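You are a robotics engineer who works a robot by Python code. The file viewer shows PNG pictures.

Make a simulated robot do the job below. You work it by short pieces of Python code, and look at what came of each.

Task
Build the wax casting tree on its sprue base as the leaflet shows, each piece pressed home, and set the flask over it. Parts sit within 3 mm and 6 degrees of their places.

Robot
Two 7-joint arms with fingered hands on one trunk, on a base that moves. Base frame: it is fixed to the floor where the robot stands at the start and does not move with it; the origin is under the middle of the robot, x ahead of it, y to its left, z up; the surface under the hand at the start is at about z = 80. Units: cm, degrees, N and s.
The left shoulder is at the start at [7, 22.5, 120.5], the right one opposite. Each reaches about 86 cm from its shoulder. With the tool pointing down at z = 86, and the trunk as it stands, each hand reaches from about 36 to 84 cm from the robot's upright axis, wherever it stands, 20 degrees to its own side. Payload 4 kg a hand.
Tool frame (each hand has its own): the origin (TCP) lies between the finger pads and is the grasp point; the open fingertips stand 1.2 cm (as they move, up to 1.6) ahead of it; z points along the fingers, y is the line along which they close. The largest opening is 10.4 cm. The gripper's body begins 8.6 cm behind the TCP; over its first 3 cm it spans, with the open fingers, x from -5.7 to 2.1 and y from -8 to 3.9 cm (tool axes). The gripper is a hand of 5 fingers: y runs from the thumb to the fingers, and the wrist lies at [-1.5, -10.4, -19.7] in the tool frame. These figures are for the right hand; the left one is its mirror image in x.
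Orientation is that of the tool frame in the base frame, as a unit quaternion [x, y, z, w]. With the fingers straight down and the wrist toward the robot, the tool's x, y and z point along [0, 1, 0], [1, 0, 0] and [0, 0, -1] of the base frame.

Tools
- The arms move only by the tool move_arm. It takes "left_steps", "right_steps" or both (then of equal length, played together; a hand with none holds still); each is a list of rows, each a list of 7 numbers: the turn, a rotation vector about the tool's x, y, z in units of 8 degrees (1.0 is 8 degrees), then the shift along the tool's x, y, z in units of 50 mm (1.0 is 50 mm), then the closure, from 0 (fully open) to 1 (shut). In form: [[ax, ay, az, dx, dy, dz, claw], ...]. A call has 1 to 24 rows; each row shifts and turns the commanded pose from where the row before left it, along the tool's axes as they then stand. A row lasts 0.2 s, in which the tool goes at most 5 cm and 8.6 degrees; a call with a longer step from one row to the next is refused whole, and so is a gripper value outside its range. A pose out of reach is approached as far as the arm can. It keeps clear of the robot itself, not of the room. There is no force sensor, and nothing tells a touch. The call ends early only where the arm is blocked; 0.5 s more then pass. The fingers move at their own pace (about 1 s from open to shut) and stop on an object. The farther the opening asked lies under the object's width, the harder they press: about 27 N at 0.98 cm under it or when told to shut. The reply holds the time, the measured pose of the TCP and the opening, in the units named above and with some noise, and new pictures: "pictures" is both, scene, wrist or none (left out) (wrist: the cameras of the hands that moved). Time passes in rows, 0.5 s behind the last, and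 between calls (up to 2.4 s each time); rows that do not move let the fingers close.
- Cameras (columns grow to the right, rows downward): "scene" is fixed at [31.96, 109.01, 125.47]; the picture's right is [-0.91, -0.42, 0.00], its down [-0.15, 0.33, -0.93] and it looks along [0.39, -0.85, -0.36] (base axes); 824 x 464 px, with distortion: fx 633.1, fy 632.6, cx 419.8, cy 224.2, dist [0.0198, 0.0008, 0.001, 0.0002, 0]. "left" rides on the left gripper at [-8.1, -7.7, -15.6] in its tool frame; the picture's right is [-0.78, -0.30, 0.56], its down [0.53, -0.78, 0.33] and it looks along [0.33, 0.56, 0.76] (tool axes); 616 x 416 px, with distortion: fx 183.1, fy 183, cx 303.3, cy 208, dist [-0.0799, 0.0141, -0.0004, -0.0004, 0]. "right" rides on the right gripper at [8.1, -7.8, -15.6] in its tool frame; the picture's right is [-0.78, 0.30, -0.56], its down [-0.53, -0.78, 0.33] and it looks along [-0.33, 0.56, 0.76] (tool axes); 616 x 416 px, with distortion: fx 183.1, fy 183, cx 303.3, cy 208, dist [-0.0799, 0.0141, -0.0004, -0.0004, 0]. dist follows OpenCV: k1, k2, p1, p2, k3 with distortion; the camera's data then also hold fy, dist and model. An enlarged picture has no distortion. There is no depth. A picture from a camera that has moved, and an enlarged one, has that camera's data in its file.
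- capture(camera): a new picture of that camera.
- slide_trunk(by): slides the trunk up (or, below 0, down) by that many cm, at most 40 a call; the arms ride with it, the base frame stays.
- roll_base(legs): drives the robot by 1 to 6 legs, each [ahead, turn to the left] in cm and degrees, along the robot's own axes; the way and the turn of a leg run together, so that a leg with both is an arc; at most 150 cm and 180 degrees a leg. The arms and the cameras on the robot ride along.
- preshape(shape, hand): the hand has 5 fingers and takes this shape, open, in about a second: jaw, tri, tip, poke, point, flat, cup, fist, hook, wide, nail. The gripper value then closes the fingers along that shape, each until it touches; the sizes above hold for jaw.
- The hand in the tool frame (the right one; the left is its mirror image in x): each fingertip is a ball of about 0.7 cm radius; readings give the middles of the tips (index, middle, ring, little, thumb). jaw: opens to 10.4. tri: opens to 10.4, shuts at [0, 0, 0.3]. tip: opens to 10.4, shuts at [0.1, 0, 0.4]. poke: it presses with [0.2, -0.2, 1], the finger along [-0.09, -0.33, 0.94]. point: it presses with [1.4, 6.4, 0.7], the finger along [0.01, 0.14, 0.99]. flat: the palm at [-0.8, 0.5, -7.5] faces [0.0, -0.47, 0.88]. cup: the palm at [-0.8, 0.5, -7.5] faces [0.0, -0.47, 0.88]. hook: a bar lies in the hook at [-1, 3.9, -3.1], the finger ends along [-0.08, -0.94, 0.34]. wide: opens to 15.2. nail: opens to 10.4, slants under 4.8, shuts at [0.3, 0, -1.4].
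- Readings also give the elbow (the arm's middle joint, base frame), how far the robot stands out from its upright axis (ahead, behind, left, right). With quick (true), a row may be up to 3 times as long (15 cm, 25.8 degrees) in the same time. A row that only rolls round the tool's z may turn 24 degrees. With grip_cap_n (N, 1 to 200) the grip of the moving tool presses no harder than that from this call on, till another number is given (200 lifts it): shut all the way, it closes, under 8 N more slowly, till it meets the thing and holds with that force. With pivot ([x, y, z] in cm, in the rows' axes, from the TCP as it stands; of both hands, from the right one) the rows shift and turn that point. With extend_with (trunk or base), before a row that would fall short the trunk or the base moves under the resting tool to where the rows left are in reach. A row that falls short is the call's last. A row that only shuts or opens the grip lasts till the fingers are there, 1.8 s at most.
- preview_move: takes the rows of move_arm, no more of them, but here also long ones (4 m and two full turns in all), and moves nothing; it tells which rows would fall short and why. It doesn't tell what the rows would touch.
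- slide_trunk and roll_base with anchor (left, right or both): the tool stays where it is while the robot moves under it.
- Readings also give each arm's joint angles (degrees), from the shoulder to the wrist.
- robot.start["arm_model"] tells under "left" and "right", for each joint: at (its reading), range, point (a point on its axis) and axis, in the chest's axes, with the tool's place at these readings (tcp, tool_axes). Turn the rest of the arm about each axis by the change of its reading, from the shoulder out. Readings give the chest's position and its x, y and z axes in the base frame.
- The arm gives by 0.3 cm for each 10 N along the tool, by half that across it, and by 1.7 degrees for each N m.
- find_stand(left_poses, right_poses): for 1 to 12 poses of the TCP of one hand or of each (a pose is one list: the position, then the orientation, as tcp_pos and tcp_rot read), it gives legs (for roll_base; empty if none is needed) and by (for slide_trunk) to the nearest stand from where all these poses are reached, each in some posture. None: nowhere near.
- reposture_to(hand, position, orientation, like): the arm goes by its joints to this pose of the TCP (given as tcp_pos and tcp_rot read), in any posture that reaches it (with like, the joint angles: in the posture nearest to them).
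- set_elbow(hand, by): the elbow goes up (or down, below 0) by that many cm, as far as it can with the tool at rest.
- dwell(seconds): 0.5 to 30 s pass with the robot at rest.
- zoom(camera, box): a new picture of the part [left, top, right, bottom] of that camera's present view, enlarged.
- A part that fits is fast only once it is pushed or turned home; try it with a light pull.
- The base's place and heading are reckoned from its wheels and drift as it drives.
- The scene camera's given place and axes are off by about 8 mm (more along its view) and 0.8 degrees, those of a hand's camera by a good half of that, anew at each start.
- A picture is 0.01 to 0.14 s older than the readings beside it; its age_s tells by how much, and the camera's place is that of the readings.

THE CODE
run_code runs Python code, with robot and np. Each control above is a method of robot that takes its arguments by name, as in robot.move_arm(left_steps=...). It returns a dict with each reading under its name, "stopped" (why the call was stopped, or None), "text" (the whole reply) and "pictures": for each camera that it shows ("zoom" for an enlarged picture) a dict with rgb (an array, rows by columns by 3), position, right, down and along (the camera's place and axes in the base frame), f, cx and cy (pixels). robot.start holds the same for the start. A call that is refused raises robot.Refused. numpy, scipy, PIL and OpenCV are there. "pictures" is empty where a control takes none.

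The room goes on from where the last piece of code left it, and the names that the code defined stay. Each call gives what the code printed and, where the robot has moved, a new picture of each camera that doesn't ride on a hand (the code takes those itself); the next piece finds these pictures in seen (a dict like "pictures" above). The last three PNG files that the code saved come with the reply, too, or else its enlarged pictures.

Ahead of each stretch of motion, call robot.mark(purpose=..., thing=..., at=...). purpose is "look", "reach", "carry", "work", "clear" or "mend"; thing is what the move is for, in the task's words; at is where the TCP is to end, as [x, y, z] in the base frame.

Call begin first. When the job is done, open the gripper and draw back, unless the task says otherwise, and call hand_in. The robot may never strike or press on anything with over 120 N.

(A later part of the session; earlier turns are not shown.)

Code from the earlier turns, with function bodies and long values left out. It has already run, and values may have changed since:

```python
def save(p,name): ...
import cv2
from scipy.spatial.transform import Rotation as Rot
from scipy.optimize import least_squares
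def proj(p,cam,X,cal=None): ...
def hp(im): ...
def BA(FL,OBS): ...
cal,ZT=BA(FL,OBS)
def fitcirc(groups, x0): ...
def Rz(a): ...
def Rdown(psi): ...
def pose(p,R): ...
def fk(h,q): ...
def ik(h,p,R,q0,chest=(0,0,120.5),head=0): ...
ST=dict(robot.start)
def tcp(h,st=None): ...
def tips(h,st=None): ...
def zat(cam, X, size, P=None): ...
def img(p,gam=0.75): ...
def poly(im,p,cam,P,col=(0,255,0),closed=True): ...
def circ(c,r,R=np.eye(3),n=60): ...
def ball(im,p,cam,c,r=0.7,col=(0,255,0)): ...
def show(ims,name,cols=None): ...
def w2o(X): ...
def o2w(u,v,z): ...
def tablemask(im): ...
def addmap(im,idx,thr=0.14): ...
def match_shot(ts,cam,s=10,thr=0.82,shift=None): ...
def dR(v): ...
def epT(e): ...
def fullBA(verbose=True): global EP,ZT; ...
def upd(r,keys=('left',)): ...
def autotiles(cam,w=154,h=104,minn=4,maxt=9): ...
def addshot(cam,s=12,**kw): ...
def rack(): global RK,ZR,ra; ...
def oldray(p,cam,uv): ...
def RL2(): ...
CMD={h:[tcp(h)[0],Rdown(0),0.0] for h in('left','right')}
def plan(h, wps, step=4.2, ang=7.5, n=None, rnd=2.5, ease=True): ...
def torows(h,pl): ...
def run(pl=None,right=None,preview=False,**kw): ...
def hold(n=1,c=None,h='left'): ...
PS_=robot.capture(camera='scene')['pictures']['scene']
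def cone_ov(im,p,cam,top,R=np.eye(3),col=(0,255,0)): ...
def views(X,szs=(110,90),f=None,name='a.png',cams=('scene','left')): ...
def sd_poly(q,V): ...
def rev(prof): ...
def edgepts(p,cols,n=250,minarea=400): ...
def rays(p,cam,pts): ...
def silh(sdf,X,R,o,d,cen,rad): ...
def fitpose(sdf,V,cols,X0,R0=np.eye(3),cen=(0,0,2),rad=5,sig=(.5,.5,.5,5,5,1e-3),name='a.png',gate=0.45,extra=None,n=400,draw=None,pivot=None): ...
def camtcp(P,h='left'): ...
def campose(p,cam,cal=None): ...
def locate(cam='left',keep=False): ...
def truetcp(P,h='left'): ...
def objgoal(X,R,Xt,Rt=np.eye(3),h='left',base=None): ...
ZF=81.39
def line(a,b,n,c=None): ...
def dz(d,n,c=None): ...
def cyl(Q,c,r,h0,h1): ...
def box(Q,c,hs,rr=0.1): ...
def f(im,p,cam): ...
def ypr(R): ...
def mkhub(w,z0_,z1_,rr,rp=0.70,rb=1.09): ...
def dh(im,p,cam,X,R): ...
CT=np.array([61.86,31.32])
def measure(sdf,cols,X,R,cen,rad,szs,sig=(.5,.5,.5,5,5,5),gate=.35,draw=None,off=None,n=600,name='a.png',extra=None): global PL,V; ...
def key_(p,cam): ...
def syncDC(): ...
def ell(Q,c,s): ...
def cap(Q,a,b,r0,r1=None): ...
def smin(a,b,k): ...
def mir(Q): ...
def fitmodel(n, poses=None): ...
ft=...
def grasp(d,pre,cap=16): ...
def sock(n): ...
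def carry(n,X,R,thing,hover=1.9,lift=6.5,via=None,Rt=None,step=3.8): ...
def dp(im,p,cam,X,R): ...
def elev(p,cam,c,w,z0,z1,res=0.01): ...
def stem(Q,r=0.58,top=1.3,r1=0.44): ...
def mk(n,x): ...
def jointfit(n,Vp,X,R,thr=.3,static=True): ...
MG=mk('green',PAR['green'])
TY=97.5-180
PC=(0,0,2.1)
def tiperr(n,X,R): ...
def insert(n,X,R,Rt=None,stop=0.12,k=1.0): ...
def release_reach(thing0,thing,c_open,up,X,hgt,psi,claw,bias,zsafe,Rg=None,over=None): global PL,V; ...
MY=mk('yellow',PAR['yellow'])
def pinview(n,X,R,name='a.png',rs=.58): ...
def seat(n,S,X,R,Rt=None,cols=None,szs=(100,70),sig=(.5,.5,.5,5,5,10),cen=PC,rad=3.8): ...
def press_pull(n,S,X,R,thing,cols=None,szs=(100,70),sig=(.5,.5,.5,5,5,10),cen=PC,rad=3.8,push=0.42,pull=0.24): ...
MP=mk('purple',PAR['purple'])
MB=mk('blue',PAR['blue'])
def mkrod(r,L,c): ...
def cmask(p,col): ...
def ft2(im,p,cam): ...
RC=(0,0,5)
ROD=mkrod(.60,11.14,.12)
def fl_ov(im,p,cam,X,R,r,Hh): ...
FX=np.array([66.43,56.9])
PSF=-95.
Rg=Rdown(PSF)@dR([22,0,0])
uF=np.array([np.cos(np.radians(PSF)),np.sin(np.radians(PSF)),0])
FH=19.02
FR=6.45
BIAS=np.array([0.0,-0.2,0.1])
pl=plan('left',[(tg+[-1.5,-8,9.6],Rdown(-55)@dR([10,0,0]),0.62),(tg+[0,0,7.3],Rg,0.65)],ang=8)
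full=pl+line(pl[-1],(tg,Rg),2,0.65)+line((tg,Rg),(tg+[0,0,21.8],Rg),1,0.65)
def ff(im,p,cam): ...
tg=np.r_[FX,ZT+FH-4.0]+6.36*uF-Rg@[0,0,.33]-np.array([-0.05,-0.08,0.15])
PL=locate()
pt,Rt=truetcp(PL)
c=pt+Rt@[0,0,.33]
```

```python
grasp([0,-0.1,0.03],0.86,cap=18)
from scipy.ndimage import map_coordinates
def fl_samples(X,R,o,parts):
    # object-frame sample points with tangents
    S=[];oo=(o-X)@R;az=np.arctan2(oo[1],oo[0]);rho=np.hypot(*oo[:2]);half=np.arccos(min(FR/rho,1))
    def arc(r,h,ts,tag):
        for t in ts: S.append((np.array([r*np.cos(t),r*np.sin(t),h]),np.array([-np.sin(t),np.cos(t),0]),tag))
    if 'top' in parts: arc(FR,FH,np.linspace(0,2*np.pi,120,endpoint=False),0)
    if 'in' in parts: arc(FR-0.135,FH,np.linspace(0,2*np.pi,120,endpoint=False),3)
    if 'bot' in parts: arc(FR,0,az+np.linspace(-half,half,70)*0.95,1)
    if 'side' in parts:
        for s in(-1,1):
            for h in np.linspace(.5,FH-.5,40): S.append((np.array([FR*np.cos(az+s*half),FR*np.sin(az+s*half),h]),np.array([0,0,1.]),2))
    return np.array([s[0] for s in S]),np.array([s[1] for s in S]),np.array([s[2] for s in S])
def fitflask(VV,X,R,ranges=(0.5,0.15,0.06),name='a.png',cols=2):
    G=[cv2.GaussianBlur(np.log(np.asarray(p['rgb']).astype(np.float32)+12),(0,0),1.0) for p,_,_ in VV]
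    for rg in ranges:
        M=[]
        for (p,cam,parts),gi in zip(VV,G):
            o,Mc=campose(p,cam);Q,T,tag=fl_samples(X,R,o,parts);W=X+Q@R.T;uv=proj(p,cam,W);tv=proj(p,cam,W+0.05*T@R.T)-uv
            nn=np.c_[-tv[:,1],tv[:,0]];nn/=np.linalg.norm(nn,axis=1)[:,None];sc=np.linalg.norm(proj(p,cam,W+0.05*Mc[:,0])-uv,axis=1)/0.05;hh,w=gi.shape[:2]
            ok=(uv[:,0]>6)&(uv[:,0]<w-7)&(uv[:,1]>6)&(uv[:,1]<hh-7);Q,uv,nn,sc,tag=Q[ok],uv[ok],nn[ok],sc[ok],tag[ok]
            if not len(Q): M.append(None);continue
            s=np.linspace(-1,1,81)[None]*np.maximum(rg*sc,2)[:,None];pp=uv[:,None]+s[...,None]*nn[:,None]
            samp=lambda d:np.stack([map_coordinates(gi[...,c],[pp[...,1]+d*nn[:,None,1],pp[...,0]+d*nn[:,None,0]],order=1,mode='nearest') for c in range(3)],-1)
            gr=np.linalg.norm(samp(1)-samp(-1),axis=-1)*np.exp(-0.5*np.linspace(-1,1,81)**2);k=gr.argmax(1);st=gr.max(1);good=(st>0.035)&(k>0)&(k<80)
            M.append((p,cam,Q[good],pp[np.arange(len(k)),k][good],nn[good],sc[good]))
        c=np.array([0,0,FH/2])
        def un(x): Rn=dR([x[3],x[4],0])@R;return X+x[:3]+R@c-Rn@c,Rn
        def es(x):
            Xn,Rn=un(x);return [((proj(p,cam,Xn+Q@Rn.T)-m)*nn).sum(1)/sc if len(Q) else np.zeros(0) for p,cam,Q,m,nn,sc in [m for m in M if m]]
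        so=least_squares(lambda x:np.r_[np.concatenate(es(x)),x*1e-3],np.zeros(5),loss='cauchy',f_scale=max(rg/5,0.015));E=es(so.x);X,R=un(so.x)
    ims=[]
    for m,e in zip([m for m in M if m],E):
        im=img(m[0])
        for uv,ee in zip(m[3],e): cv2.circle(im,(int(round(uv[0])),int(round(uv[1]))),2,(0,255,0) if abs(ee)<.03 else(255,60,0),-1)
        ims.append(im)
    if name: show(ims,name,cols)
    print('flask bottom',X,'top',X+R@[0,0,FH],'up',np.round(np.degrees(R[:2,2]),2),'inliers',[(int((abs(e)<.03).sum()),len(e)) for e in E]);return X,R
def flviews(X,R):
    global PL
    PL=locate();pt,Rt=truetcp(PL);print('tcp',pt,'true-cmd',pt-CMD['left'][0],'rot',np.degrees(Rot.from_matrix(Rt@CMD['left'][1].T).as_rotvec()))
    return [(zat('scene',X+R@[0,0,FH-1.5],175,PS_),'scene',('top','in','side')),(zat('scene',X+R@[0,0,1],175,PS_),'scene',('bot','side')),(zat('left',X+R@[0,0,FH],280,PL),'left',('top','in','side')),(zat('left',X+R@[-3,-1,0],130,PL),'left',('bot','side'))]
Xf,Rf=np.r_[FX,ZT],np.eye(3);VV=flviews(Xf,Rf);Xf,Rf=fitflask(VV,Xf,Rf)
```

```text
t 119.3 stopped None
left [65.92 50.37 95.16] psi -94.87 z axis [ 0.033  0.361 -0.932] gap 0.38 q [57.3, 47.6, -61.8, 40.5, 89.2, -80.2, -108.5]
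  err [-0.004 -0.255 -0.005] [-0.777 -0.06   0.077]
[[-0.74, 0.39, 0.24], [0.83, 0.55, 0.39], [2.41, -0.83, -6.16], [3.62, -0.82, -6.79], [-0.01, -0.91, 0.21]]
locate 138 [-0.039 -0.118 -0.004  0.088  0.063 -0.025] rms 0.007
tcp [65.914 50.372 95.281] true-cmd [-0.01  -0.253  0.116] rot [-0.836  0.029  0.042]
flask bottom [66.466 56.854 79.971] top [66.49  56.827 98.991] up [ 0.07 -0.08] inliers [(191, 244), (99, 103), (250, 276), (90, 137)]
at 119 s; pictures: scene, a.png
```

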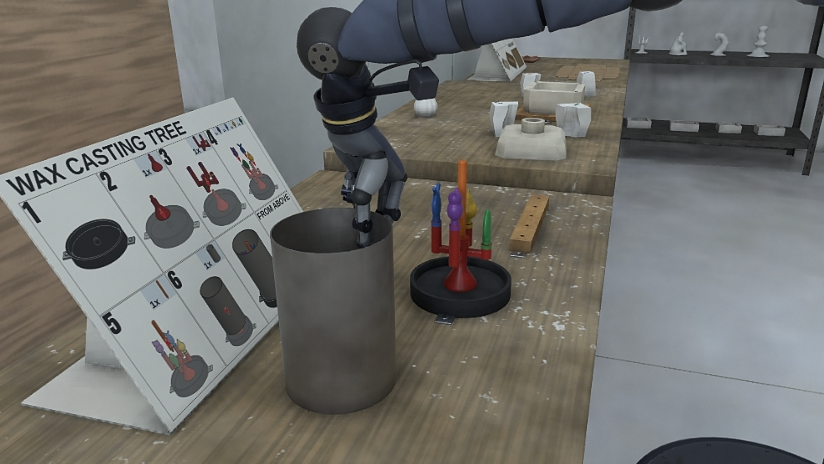

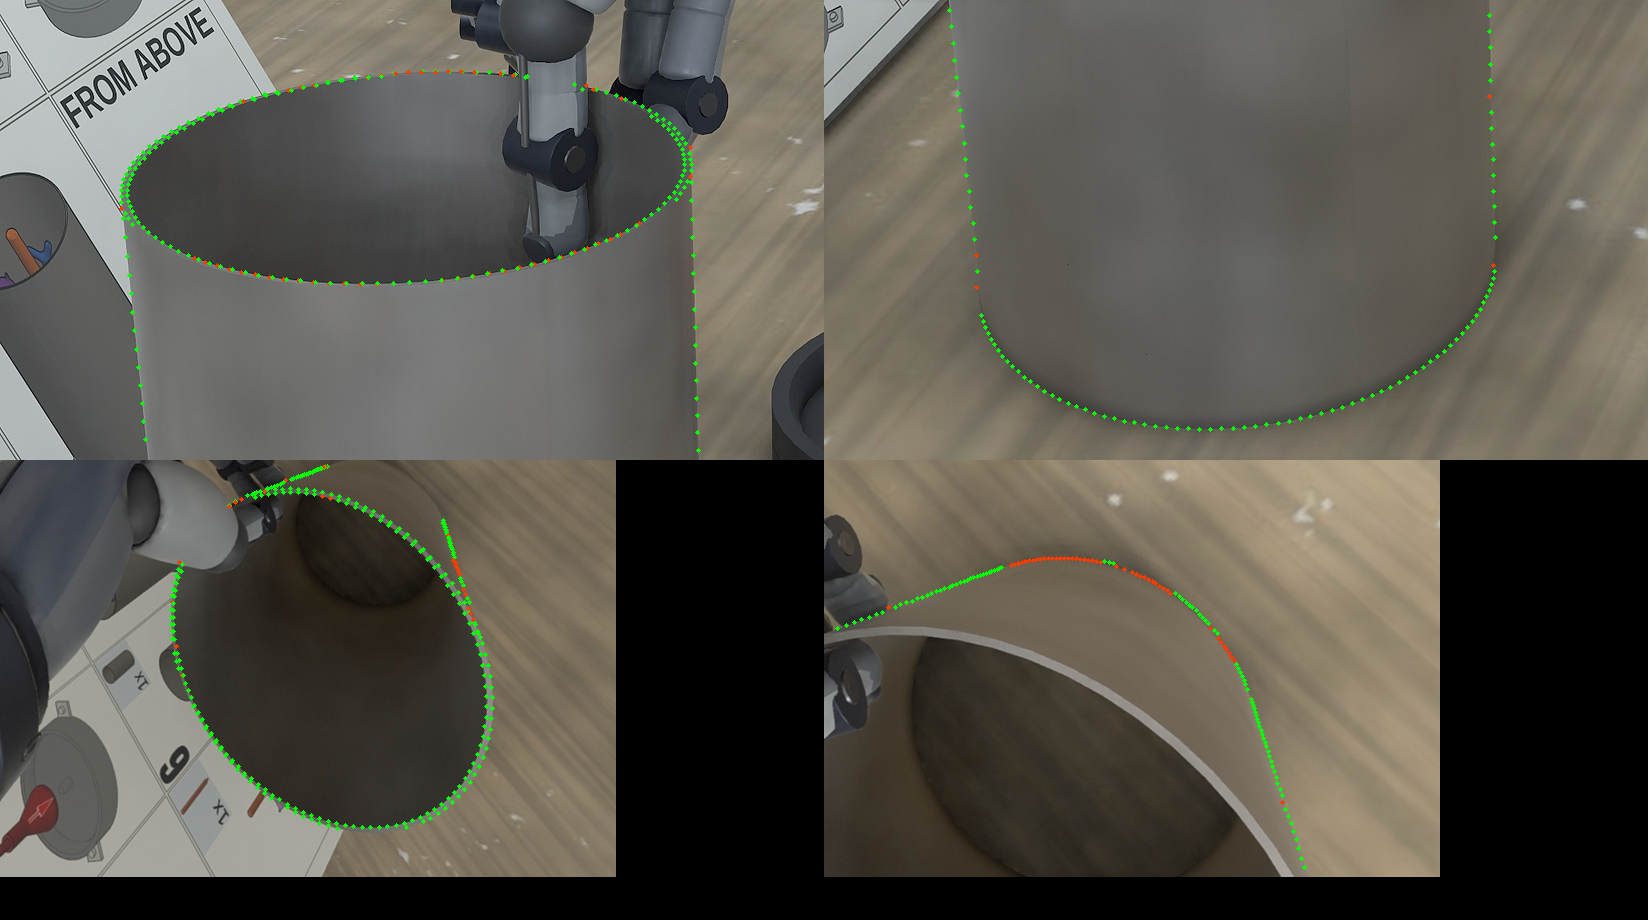

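```python
robot.mark(purpose='carry',thing='flask',at=(np.r_[CT,ZF+FH-3.7]+6.4*uF).tolist())
a=CMD['left'];run([(a[0]+[0,0,h],a[1],1.0) for h in(0.3,0.9,1.8,2.6,3.0)]);print(ST['left_fingertips'])
Xf=Xf+[0,0,2.8];VV=flviews(Xf,Rf);Xf,Rf=fitflask(VV,Xf,Rf,ranges=(1.5,0.8,0.4,0.15,0.06))
```

```text
t 121.6 stopped None
left [65.89 50.54 98.37] psi -94.64 z axis [ 0.033  0.368 -0.929] gap 0.48 q [58.9, 51.2, -62.1, 47.3, 89.3, -82.6, -104.3]
  err [-0.034 -0.085  0.205] [-0.308 -0.124  0.301]
[[-0.77, 0.56, 0.36], [1.16, 0.52, 0.3], [2.57, -0.48, -6.49], [3.66, -0.53, -7.12], [-0.01, -0.91, 0.21]]
locate 144 [ 0.032 -0.022  0.063  0.03  -0.061 -0.01 ] rms 0.006
tcp [65.855 50.501 98.361] true-cmd [-0.069 -0.124  0.196] rot [-0.383 -0.041  0.075]
flask bottom [66.012 56.59  82.81 ] top [ 65.978  57.027 101.825] up [-0.1   1.31] inliers [(188, 244), (100, 101), (232, 273), (132, 134)]
at 122 s; pictures: scene, a.png
```

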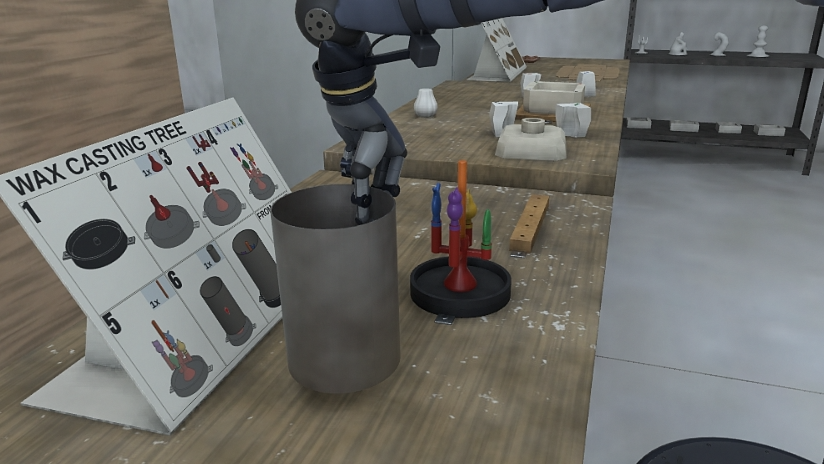

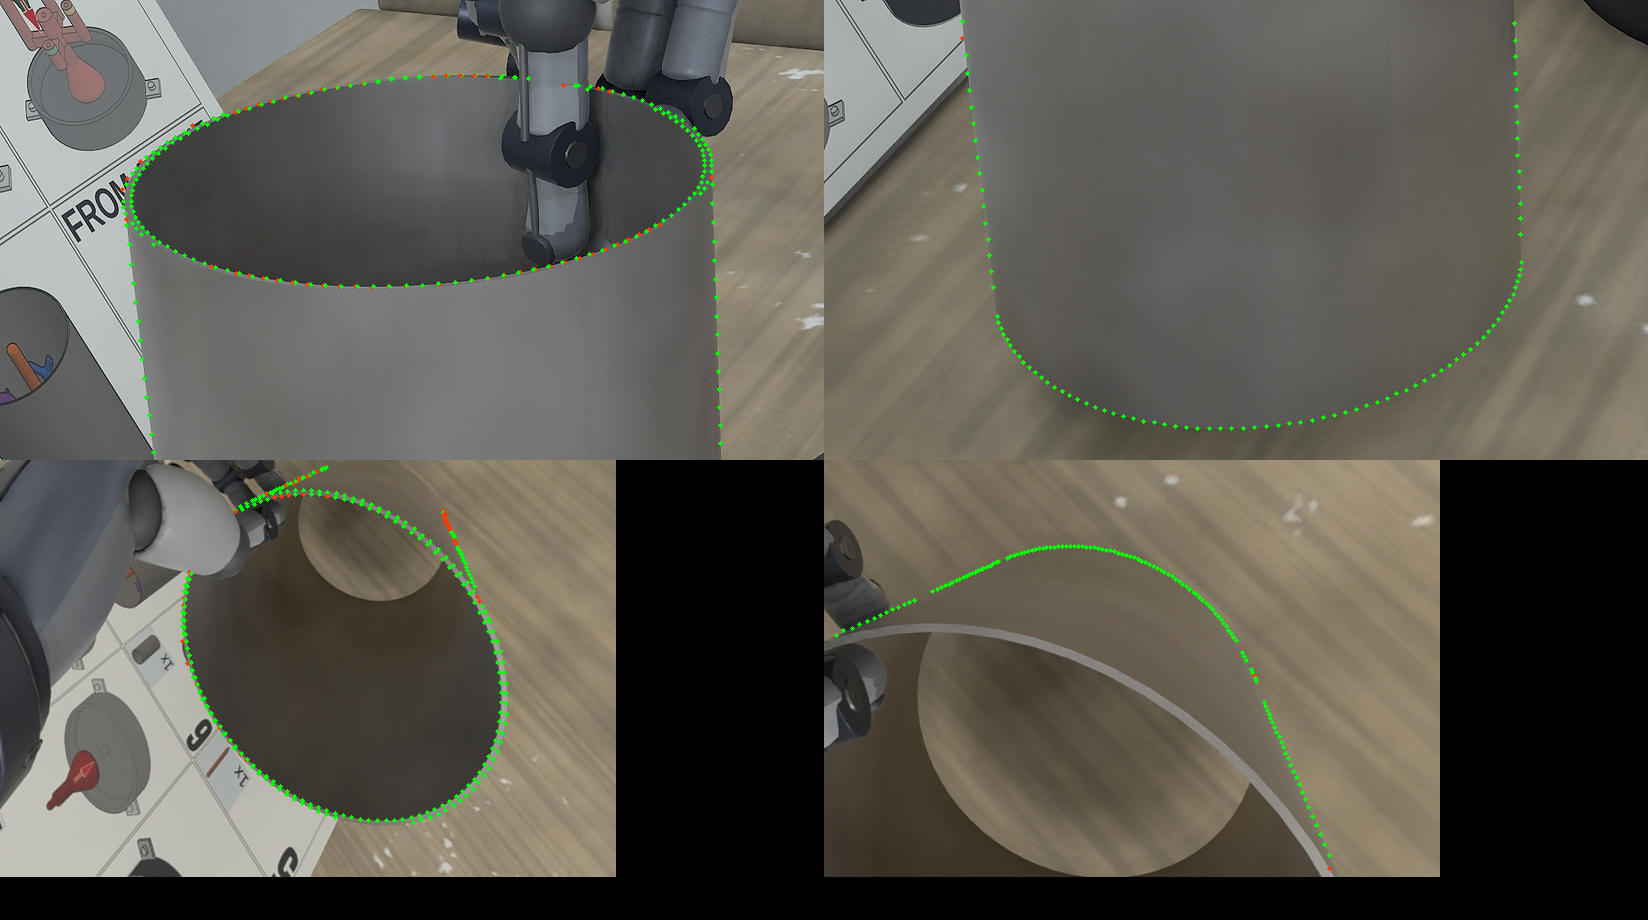

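```python
MS={'green':MG,'yellow':MY,'purple':MP,'blue':MB}
for n,S in MS.items():
    X0=sock(n);Vn={'scene':zat('scene',X0+[0,0,2.4],100,PS_),'left':zat('left',X0+[0,0,2.4],66,PL)}
    X,R=fitpose(S,Vn,[n],X0,Rz(TY),cen=PC,rad=3.8,sig=(.3,.3,.3,3,3,8),gate=.15,n=400,name=None);print(n,'off',X-X0,ypr(R))
Vn={'scene':zat('scene',np.r_[CT,91],260,PS_),'left':zat('left',np.r_[CT,92],150,PL)}
X,R=fitpose(ROD,Vn,['orange'],sock('c'),cen=RC,rad=7,sig=(.3,.3,.3,3,3,1e-3),gate=.15,name=None);print('rod off',X-sock('c'),ypr(R))
show([img(Vn['scene']),img(Vn['left'])],'a.png')
```

```text
scene 400 inliers 349 median 0.002
  left 312 inliers 279 median -0.007
 X [58.18  30.811 88.424] rot [ -0.425  -0.448 -84.614] sd [0.004 0.015 0.013 0.293 0.123 0.547]
green off [ 0.009 -0.038  0.046] yaw -84.61 up [-0.04  0.56]
  scene 274 inliers 235 median 0.002
  left 265 inliers 236 median 0.006
 X [62.339 27.63  89.725] rot [ -0.372   0.2   -83.663] sd [0.007 0.023 0.016 0.953 0.446 3.728]
yellow off [ 0.011 -0.018  0.051] yaw -83.66 up [0.36 0.13]
  scene 374 inliers 317 median 0.011
  left 338 inliers 287 median 0.01
 X [61.357 35.02  92.319] rot [  0.362   0.884 -82.272] sd [0.006 0.017 0.013 0.392 0.179 0.818]
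purple off [-0.017  0.016  0.041] yaw -82.28 up [ 0.39 -0.78]
  scene 358 inliers 321 median -0.004
  left 390 inliers 313 median -0.014
 X [65.558 31.787 91.019] rot [  0.119  -0.237 -82.427] sd [0.011 0.026 0.018 0.297 0.163 0.311]
blue off [ 0.028 -0.018  0.044] yaw -82.43 up [-0.23  0.06]
  scene 382 inliers 338 median 0.001
  left 409 inliers 379 median -0.007
 X [61.816 31.505 89.068] rot [1.119 0.35  0.   ] sd [0.013 0.039 0.016 0.404 0.148 0.001]
rod off [-0.034  0.178  0.081] yaw 0.00 up [ 0.35 -1.12]
at 122 s; pictures: a.png
```

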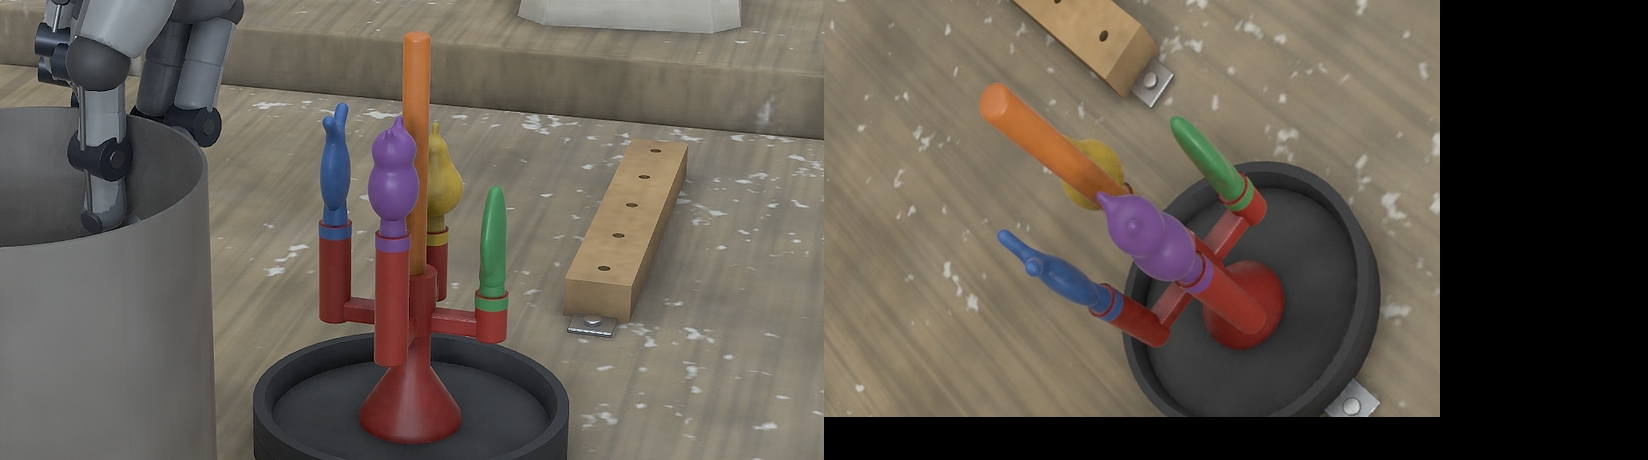

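```python
BC=np.array([61.84,31.33])
def fg(p): return objgoal(Xf,Rf,p,np.eye(3))
g_=[fg(p) for p in([65.6,54.5,97],[64.4,46,102.3],[BC[0],BC[1]+0.5,102.3],[BC[0],BC[1],101.0])]
pl=plan('left',[(p,R,None) for p,R in g_],step=2.8,rnd=2.2)
pl=[(CMD['left'][0]+(pl[0][0]-CMD['left'][0])*0.4,pl[0][1],1.0)]+pl
txt=robot.preview_move(left_steps=torows('left',pl))['text'];print(len(pl),txt)
pt,Rt=truetcp(PL);inhF=((Xf-pt)@Rt,Rt.T@Rf)
if txt.startswith('every row') and len(pl)<=24:
    run(pl);print(ST['left_fingertips'])
    pt,Rt=truetcp(locate());Xf,Rf=pt+Rt@inhF[0],Rt@inhF[1];print('expected',Xf)
    VV=flviews(Xf,Rf);Xf,Rf=fitflask(VV,Xf,Rf,ranges=(0.9,0.4,0.15,0.06))
```

```text
17 every row is in reach
left fingertips at the last pose, as now bent (base frame): [[61.0, 24.5, 115.7], [63.0, 24.4, 115.8], [64.2, 22.5, 122.5], [65.4, 22.2, 123.0], [61.9, 25.7, 116.5]]
t 125.5 stopped None
left [ 61.99  24.83 116.24] psi -94.95 z axis [ 0.031  0.393 -0.919] gap 0.46 q [71.8, 48.4, -62.8, 96.6, 90.1, -95.6, -48.9]
  err [ 0.211 -0.184  0.026] [-0.107 -0.026  0.12 ]
[[-0.85, 0.29, 0.31], [0.71, 0.83, 0.38], [2.57, -0.48, -6.49], [3.66, -0.53, -7.12], [0.27, -0.94, 0.07]]
locate 122 [-0.037 -0.158 -0.135  0.052  0.092 -0.016] rms 0.01
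expected [ 62.073  31.261 100.911]
locate 122 [-0.04  -0.159 -0.134  0.052  0.096 -0.016] rms 0.01
tcp [ 61.961  24.752 116.292] true-cmd [ 0.182 -0.262  0.079] rot [-0.147  0.048  0.002]
flask bottom [ 62.556  31.373 100.613] top [ 63.882  30.88  119.581] up [ 3.99 -1.48] inliers [(216, 262), (103, 103), (199, 287), (110, 120)]
at 126 s; pictures: scene, a.png
```

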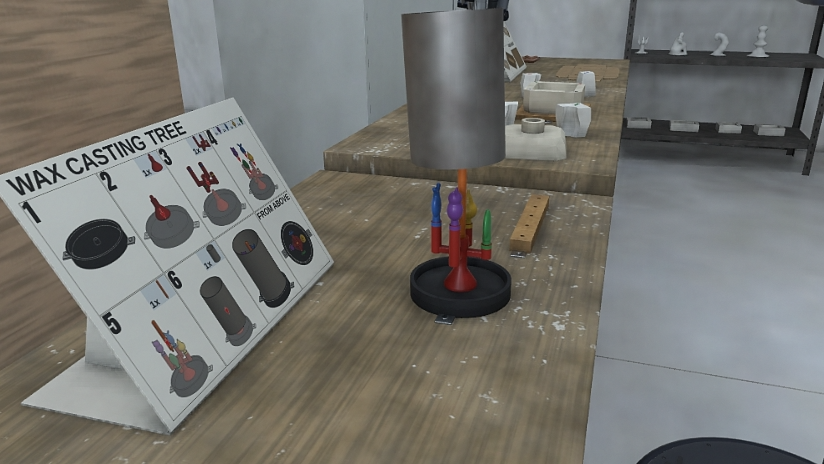

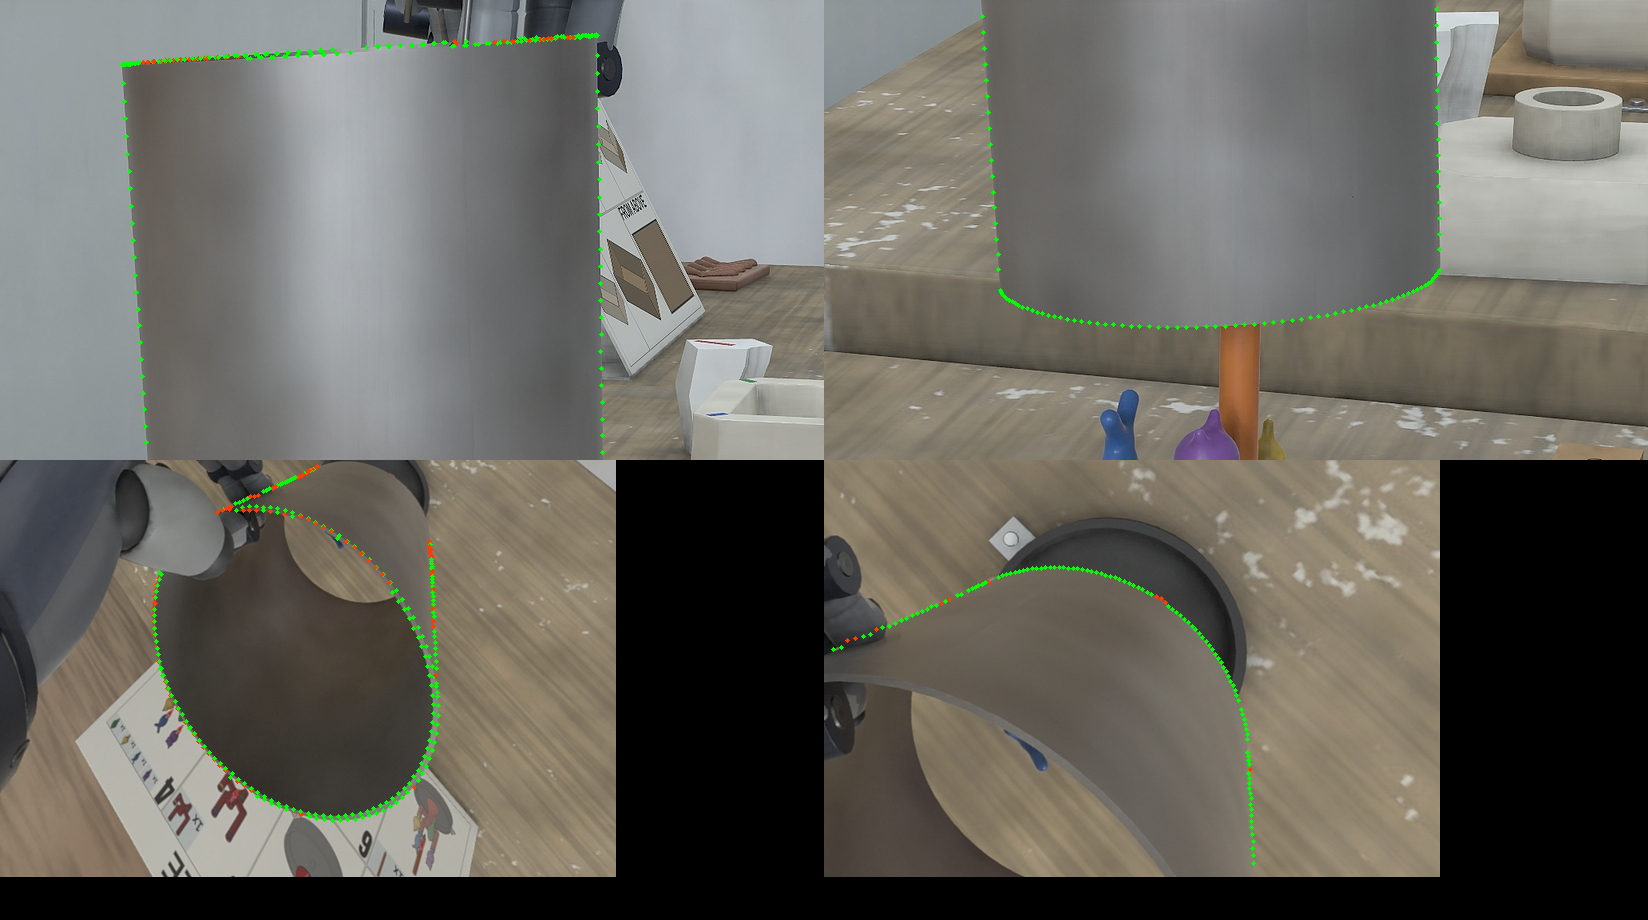

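```python
VV=flviews(Xf,Rf);Xf2,Rf2=fitflask(VV,Xf,Rf,ranges=(0.9,0.4,0.15,0.06));print([v[0].get('age_s') for v in VV],robot.capture(camera='left'))if False else None
pt,Rt=truetcp(PL);print('in hand: bottom',(Xf2-pt)@Rt,'axis',Rf2[:,2]@Rt,' before',inhF[0],inhF[1][:,2])
save(zat('left',pt,90,PL),'b.png')
```

```text
locate 122 [-0.04  -0.157 -0.133  0.053  0.096 -0.016] rms 0.01
tcp [ 61.962  24.752 116.292] true-cmd [ 0.183 -0.261  0.078] rot [-0.149  0.05   0.002]
flask bottom [ 62.558  31.373 100.615] top [ 63.894  30.874 119.582] up [ 4.03 -1.5 ] inliers [(221, 267), (102, 102), (185, 275), (111, 122)]
in hand: bottom [ 0.087  0.05  17.027] axis [ 0.068 -0.374 -0.925]  before [-0.386  0.077 16.696] [-0.002 -0.389 -0.921]
at 126 s; pictures: a.png, b.png
```

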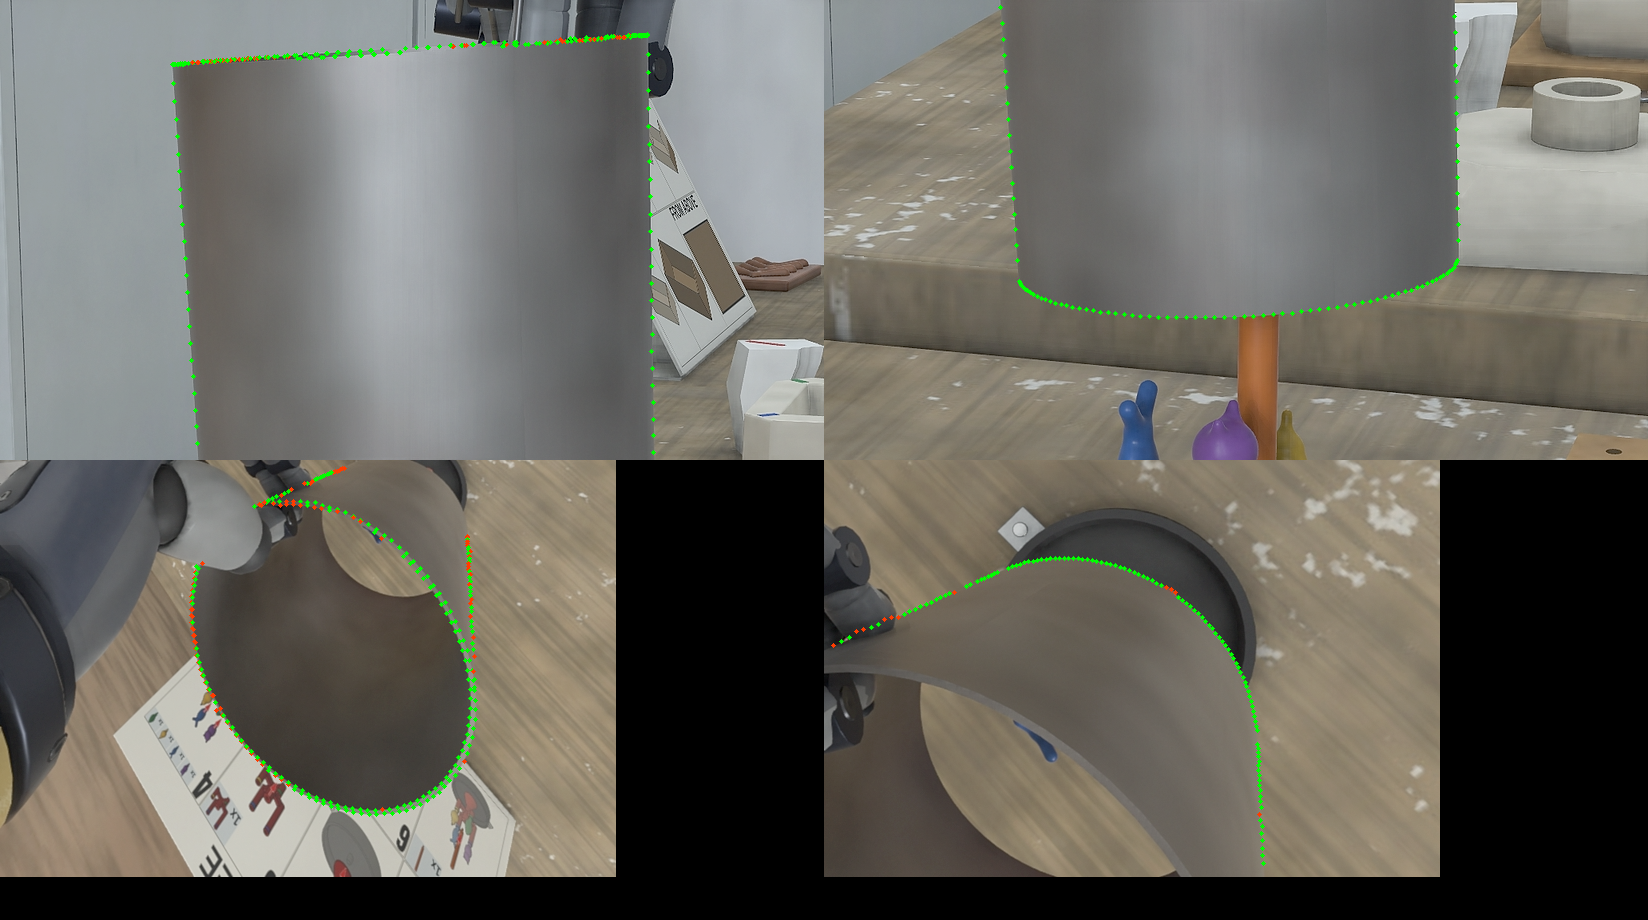

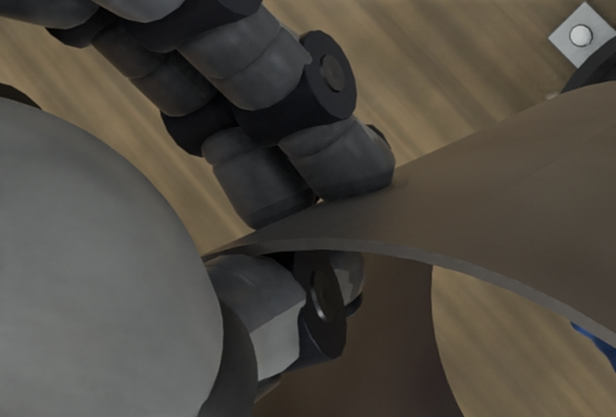

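```python
Xf,Rf=Xf2,Rf2
def upright(R):
    v=np.cross(R[:,2],[0,0,1.]);return Rot.from_rotvec(v).as_matrix()@R
def fmove(X,R,zs,xy=None,k=2):
    xy=BC if xy is None else xy;Ru=upright(R);g1=objgoal(X,R,np.r_[xy,zs[k]],Ru)
    pl=line(CMD['left'],g1,k+1)+[(objgoal(X,R,np.r_[xy,z],Ru)+(1.0,)) for z in zs[k+1:]]
    run(pl);print(ST['left_fingertips']);return np.r_[xy,zs[-1]],Ru
Xf,Rf=fmove(Xf,Rf,[0,0,0,0,98.9,98.4],k=4)
VV=flviews(Xf,Rf);Xf,Rf=fitflask(VV,Xf,Rf,ranges=(0.9,0.4,0.15,0.06))
pt,Rt=truetcp(PL);print('in hand: bottom',(Xf-pt)@Rt,'axis',Rf[:,2]@Rt)
```

```text
t 127.8 stopped None
left [ 60.12  25.18 114.16] psi -93.23 z axis [ 0.098  0.371 -0.923] gap 0.52 q [67.1, 54.0, -62.0, 104.8, 87.6, -89.1, -48.0]
  err [ 0.158 -0.201  0.093] [ 0.067 -0.149  0.073]
[[-0.67, 0.71, 0.43], [1.15, 0.19, 0.24], [2.57, -0.48, -6.49], [3.66, -0.53, -7.12], [-0.06, -0.94, 0.22]]
locate 131 [ 0.024 -0.022 -0.053  0.005  0.015  0.024] rms 0.01
tcp [ 60.042  25.157 114.155] true-cmd [ 0.08  -0.224  0.088] rot [-0.024 -0.091  0.008]
flask bottom [61.987 32.136 98.587] top [ 62.015  30.485 117.535] up [ 0.08 -4.97] inliers [(55, 111), (14, 20), (58, 137), (29, 52)]
in hand: bottom [ 0.242 -0.71  17.155] axis [ 0.079 -0.294 -0.952]
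at 128 s; pictures: scene, a.png
```

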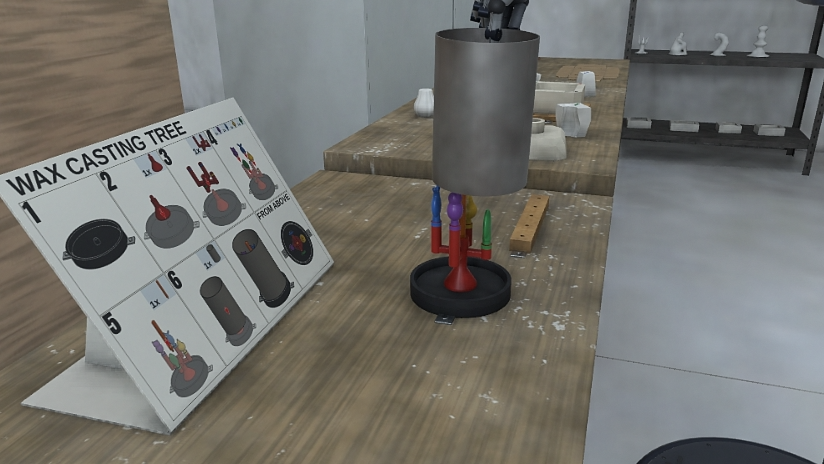

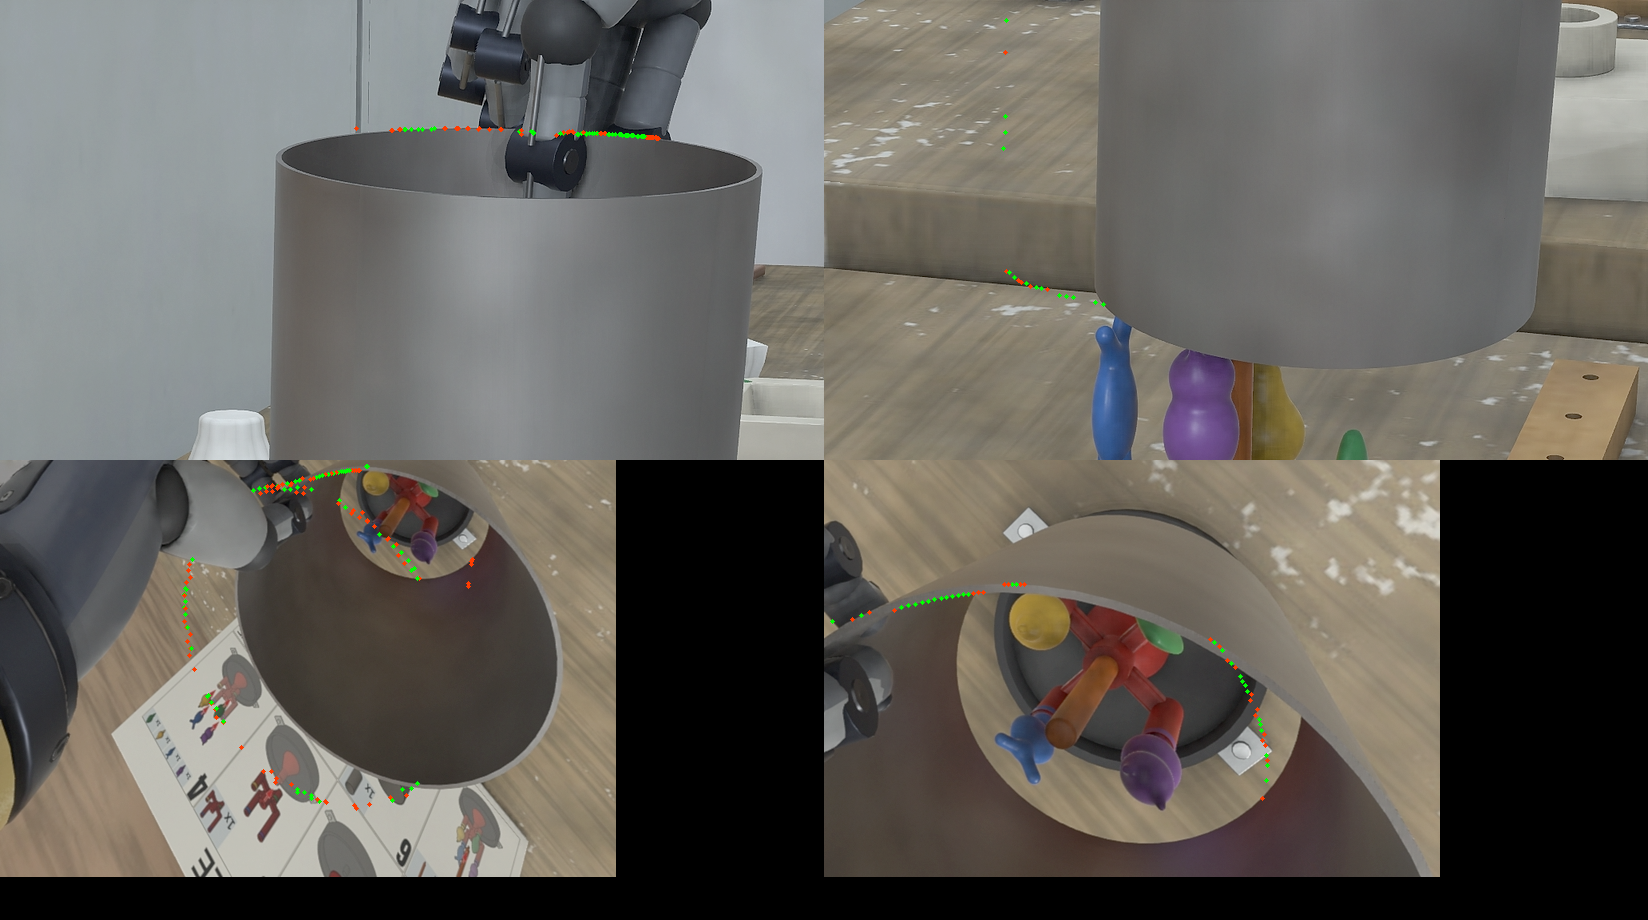

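```python
Xf,Rf=np.array([59.2,30.8,98.1]),dR([-2,-1,0])
VV=flviews(Xf,Rf);Xf,Rf=fitflask(VV,Xf,Rf,ranges=(1.5,1.0,0.6,0.3,0.15,0.06))
pt,Rt=truetcp(PL);print('in hand: bottom',(Xf-pt)@Rt,'axis',Rf[:,2]@Rt)
def hang(X,R):
    pt,Rt=truetcp(PL);c=pt+Rt@[0,0,.33];q=(c-X)@R;v=R@np.r_[-q[:2],0]
    print('pinch radius %.2f depth %.2f  centre az %.1f (tool -y az %.1f)'%(np.hypot(*q[:2]),FH-q[2],np.degrees(np.arctan2(v[1],v[0])),np.degrees(np.arctan2(-Rt[1,1],-Rt[0,1]))))
hang(Xf,Rf);print(robot.capture(camera='left')['text'])
save(zat('left',pt,90,PL),'b.png')
```

```text
locate 130 [ 0.024 -0.021 -0.053  0.007  0.014  0.024] rms 0.01
tcp [ 60.043  25.158 114.154] true-cmd [ 0.081 -0.223  0.088] rot [-0.026 -0.09   0.008]
flask bottom [59.501 30.998 97.909] top [ 58.785  31.644 116.904] up [-2.16  1.95] inliers [(232, 262), (102, 103), (217, 278), (143, 145)]
in hand: bottom [-2.178  0.732 17.118] axis [ 0.03  -0.405 -0.914]
pinch radius 6.36 depth 3.32  centre az 100.6 (tool -y az 86.7)
taken
at 128 s; pictures: a.png, b.png
```

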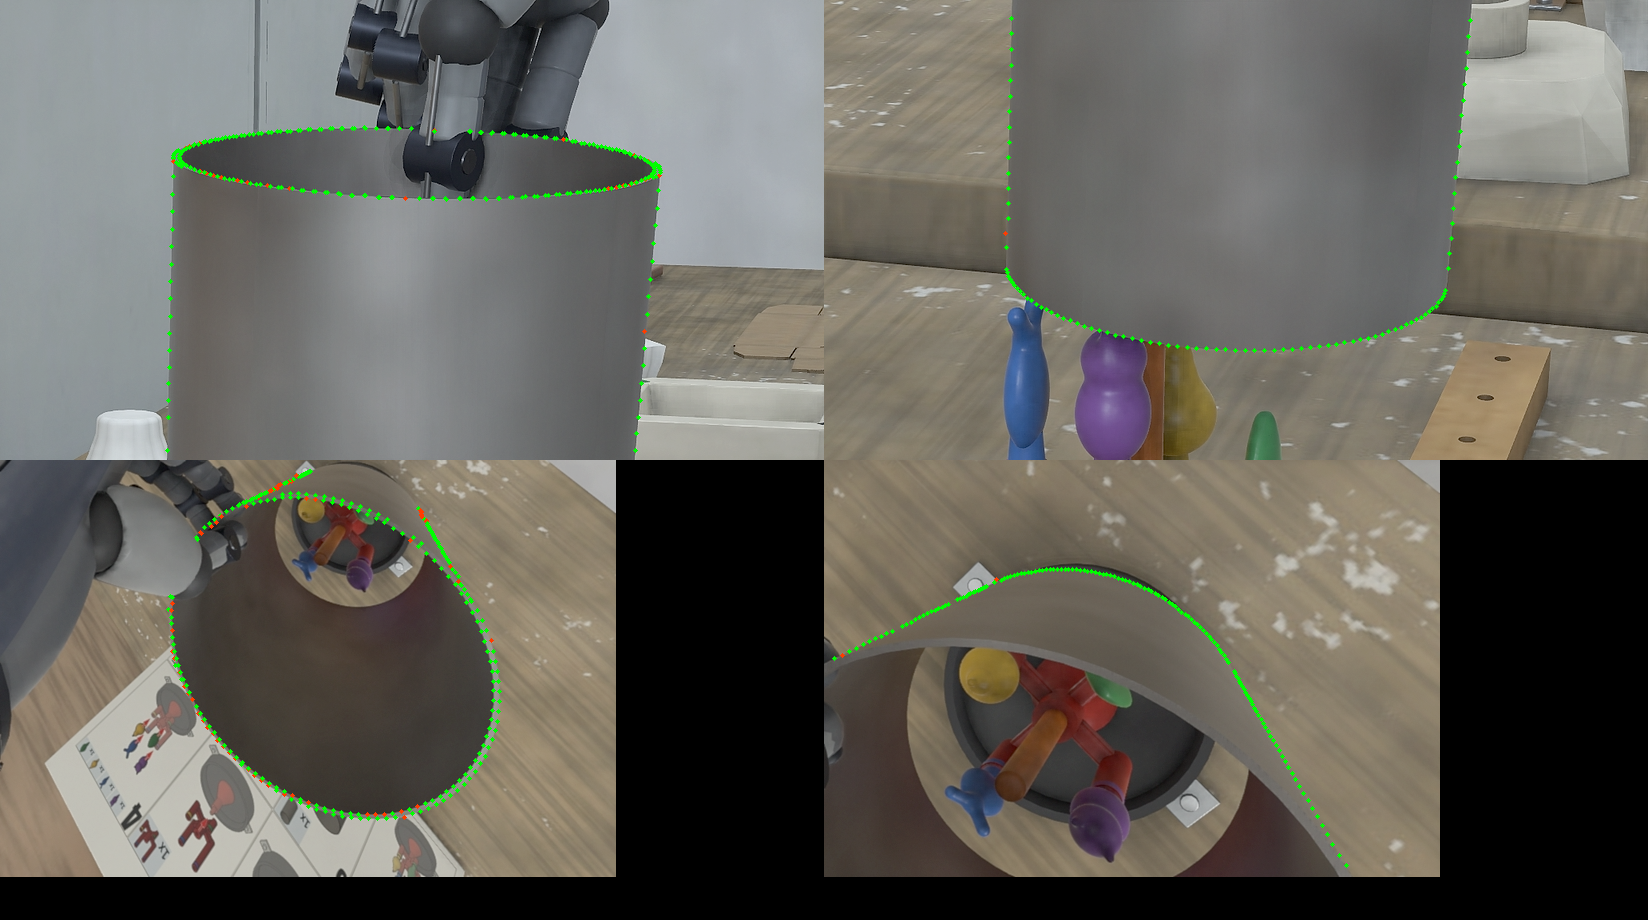

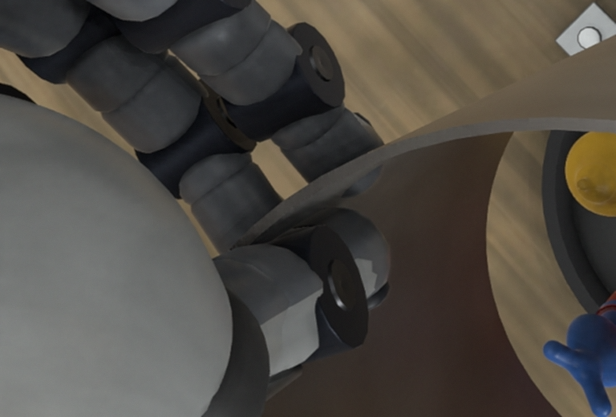

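```python
a=CMD['left'];d=np.r_[BC+[0.15,-0.15]-Xf[:2],-0.35]
run([(a[0]+d*s,a[1],1.0) for s in(0.18,0.48,0.74,0.92,1.0)]);print(ST['left_fingertips'])
Xf=Xf+d-[0,0,.12];VV=flviews(Xf,Rf);Xf,Rf=fitflask(VV,Xf,Rf,ranges=(1.2,0.7,0.3,0.15,0.06));hang(Xf,Rf)
```

```text
t 129.1 stopped None
left [ 62.5   25.23 113.77] psi -93.23 z axis [ 0.098  0.37  -0.924] gap 0.34 q [67.9, 50.9, -62.3, 98.8, 86.8, -89.5, -51.1]
  err [ 0.049 -0.333  0.053] [-0.045 -0.145  0.069]
[[-0.97, 0.5, 0.33], [0.78, 0.57, 0.41], [2.57, -0.48, -6.49], [3.66, -0.53, -7.12], [0.02, -1.03, 0.21]]
locate 130 [-0.048 -0.176 -0.079  0.053  0.103 -0.036] rms 0.011
tcp [ 62.516  25.227 113.77 ] true-cmd [ 0.065 -0.336  0.053] rot [-0.065  0.022 -0.017]
flask bottom [61.298 31.483 97.541] top [ 62.328  31.82  116.53 ] up [3.1  1.02] inliers [(243, 266), (101, 103), (212, 281), (129, 129)]
pinch radius 6.43 depth 3.16  centre az 93.5 (tool -y az 86.6)
at 129 s; pictures: scene, a.png
```

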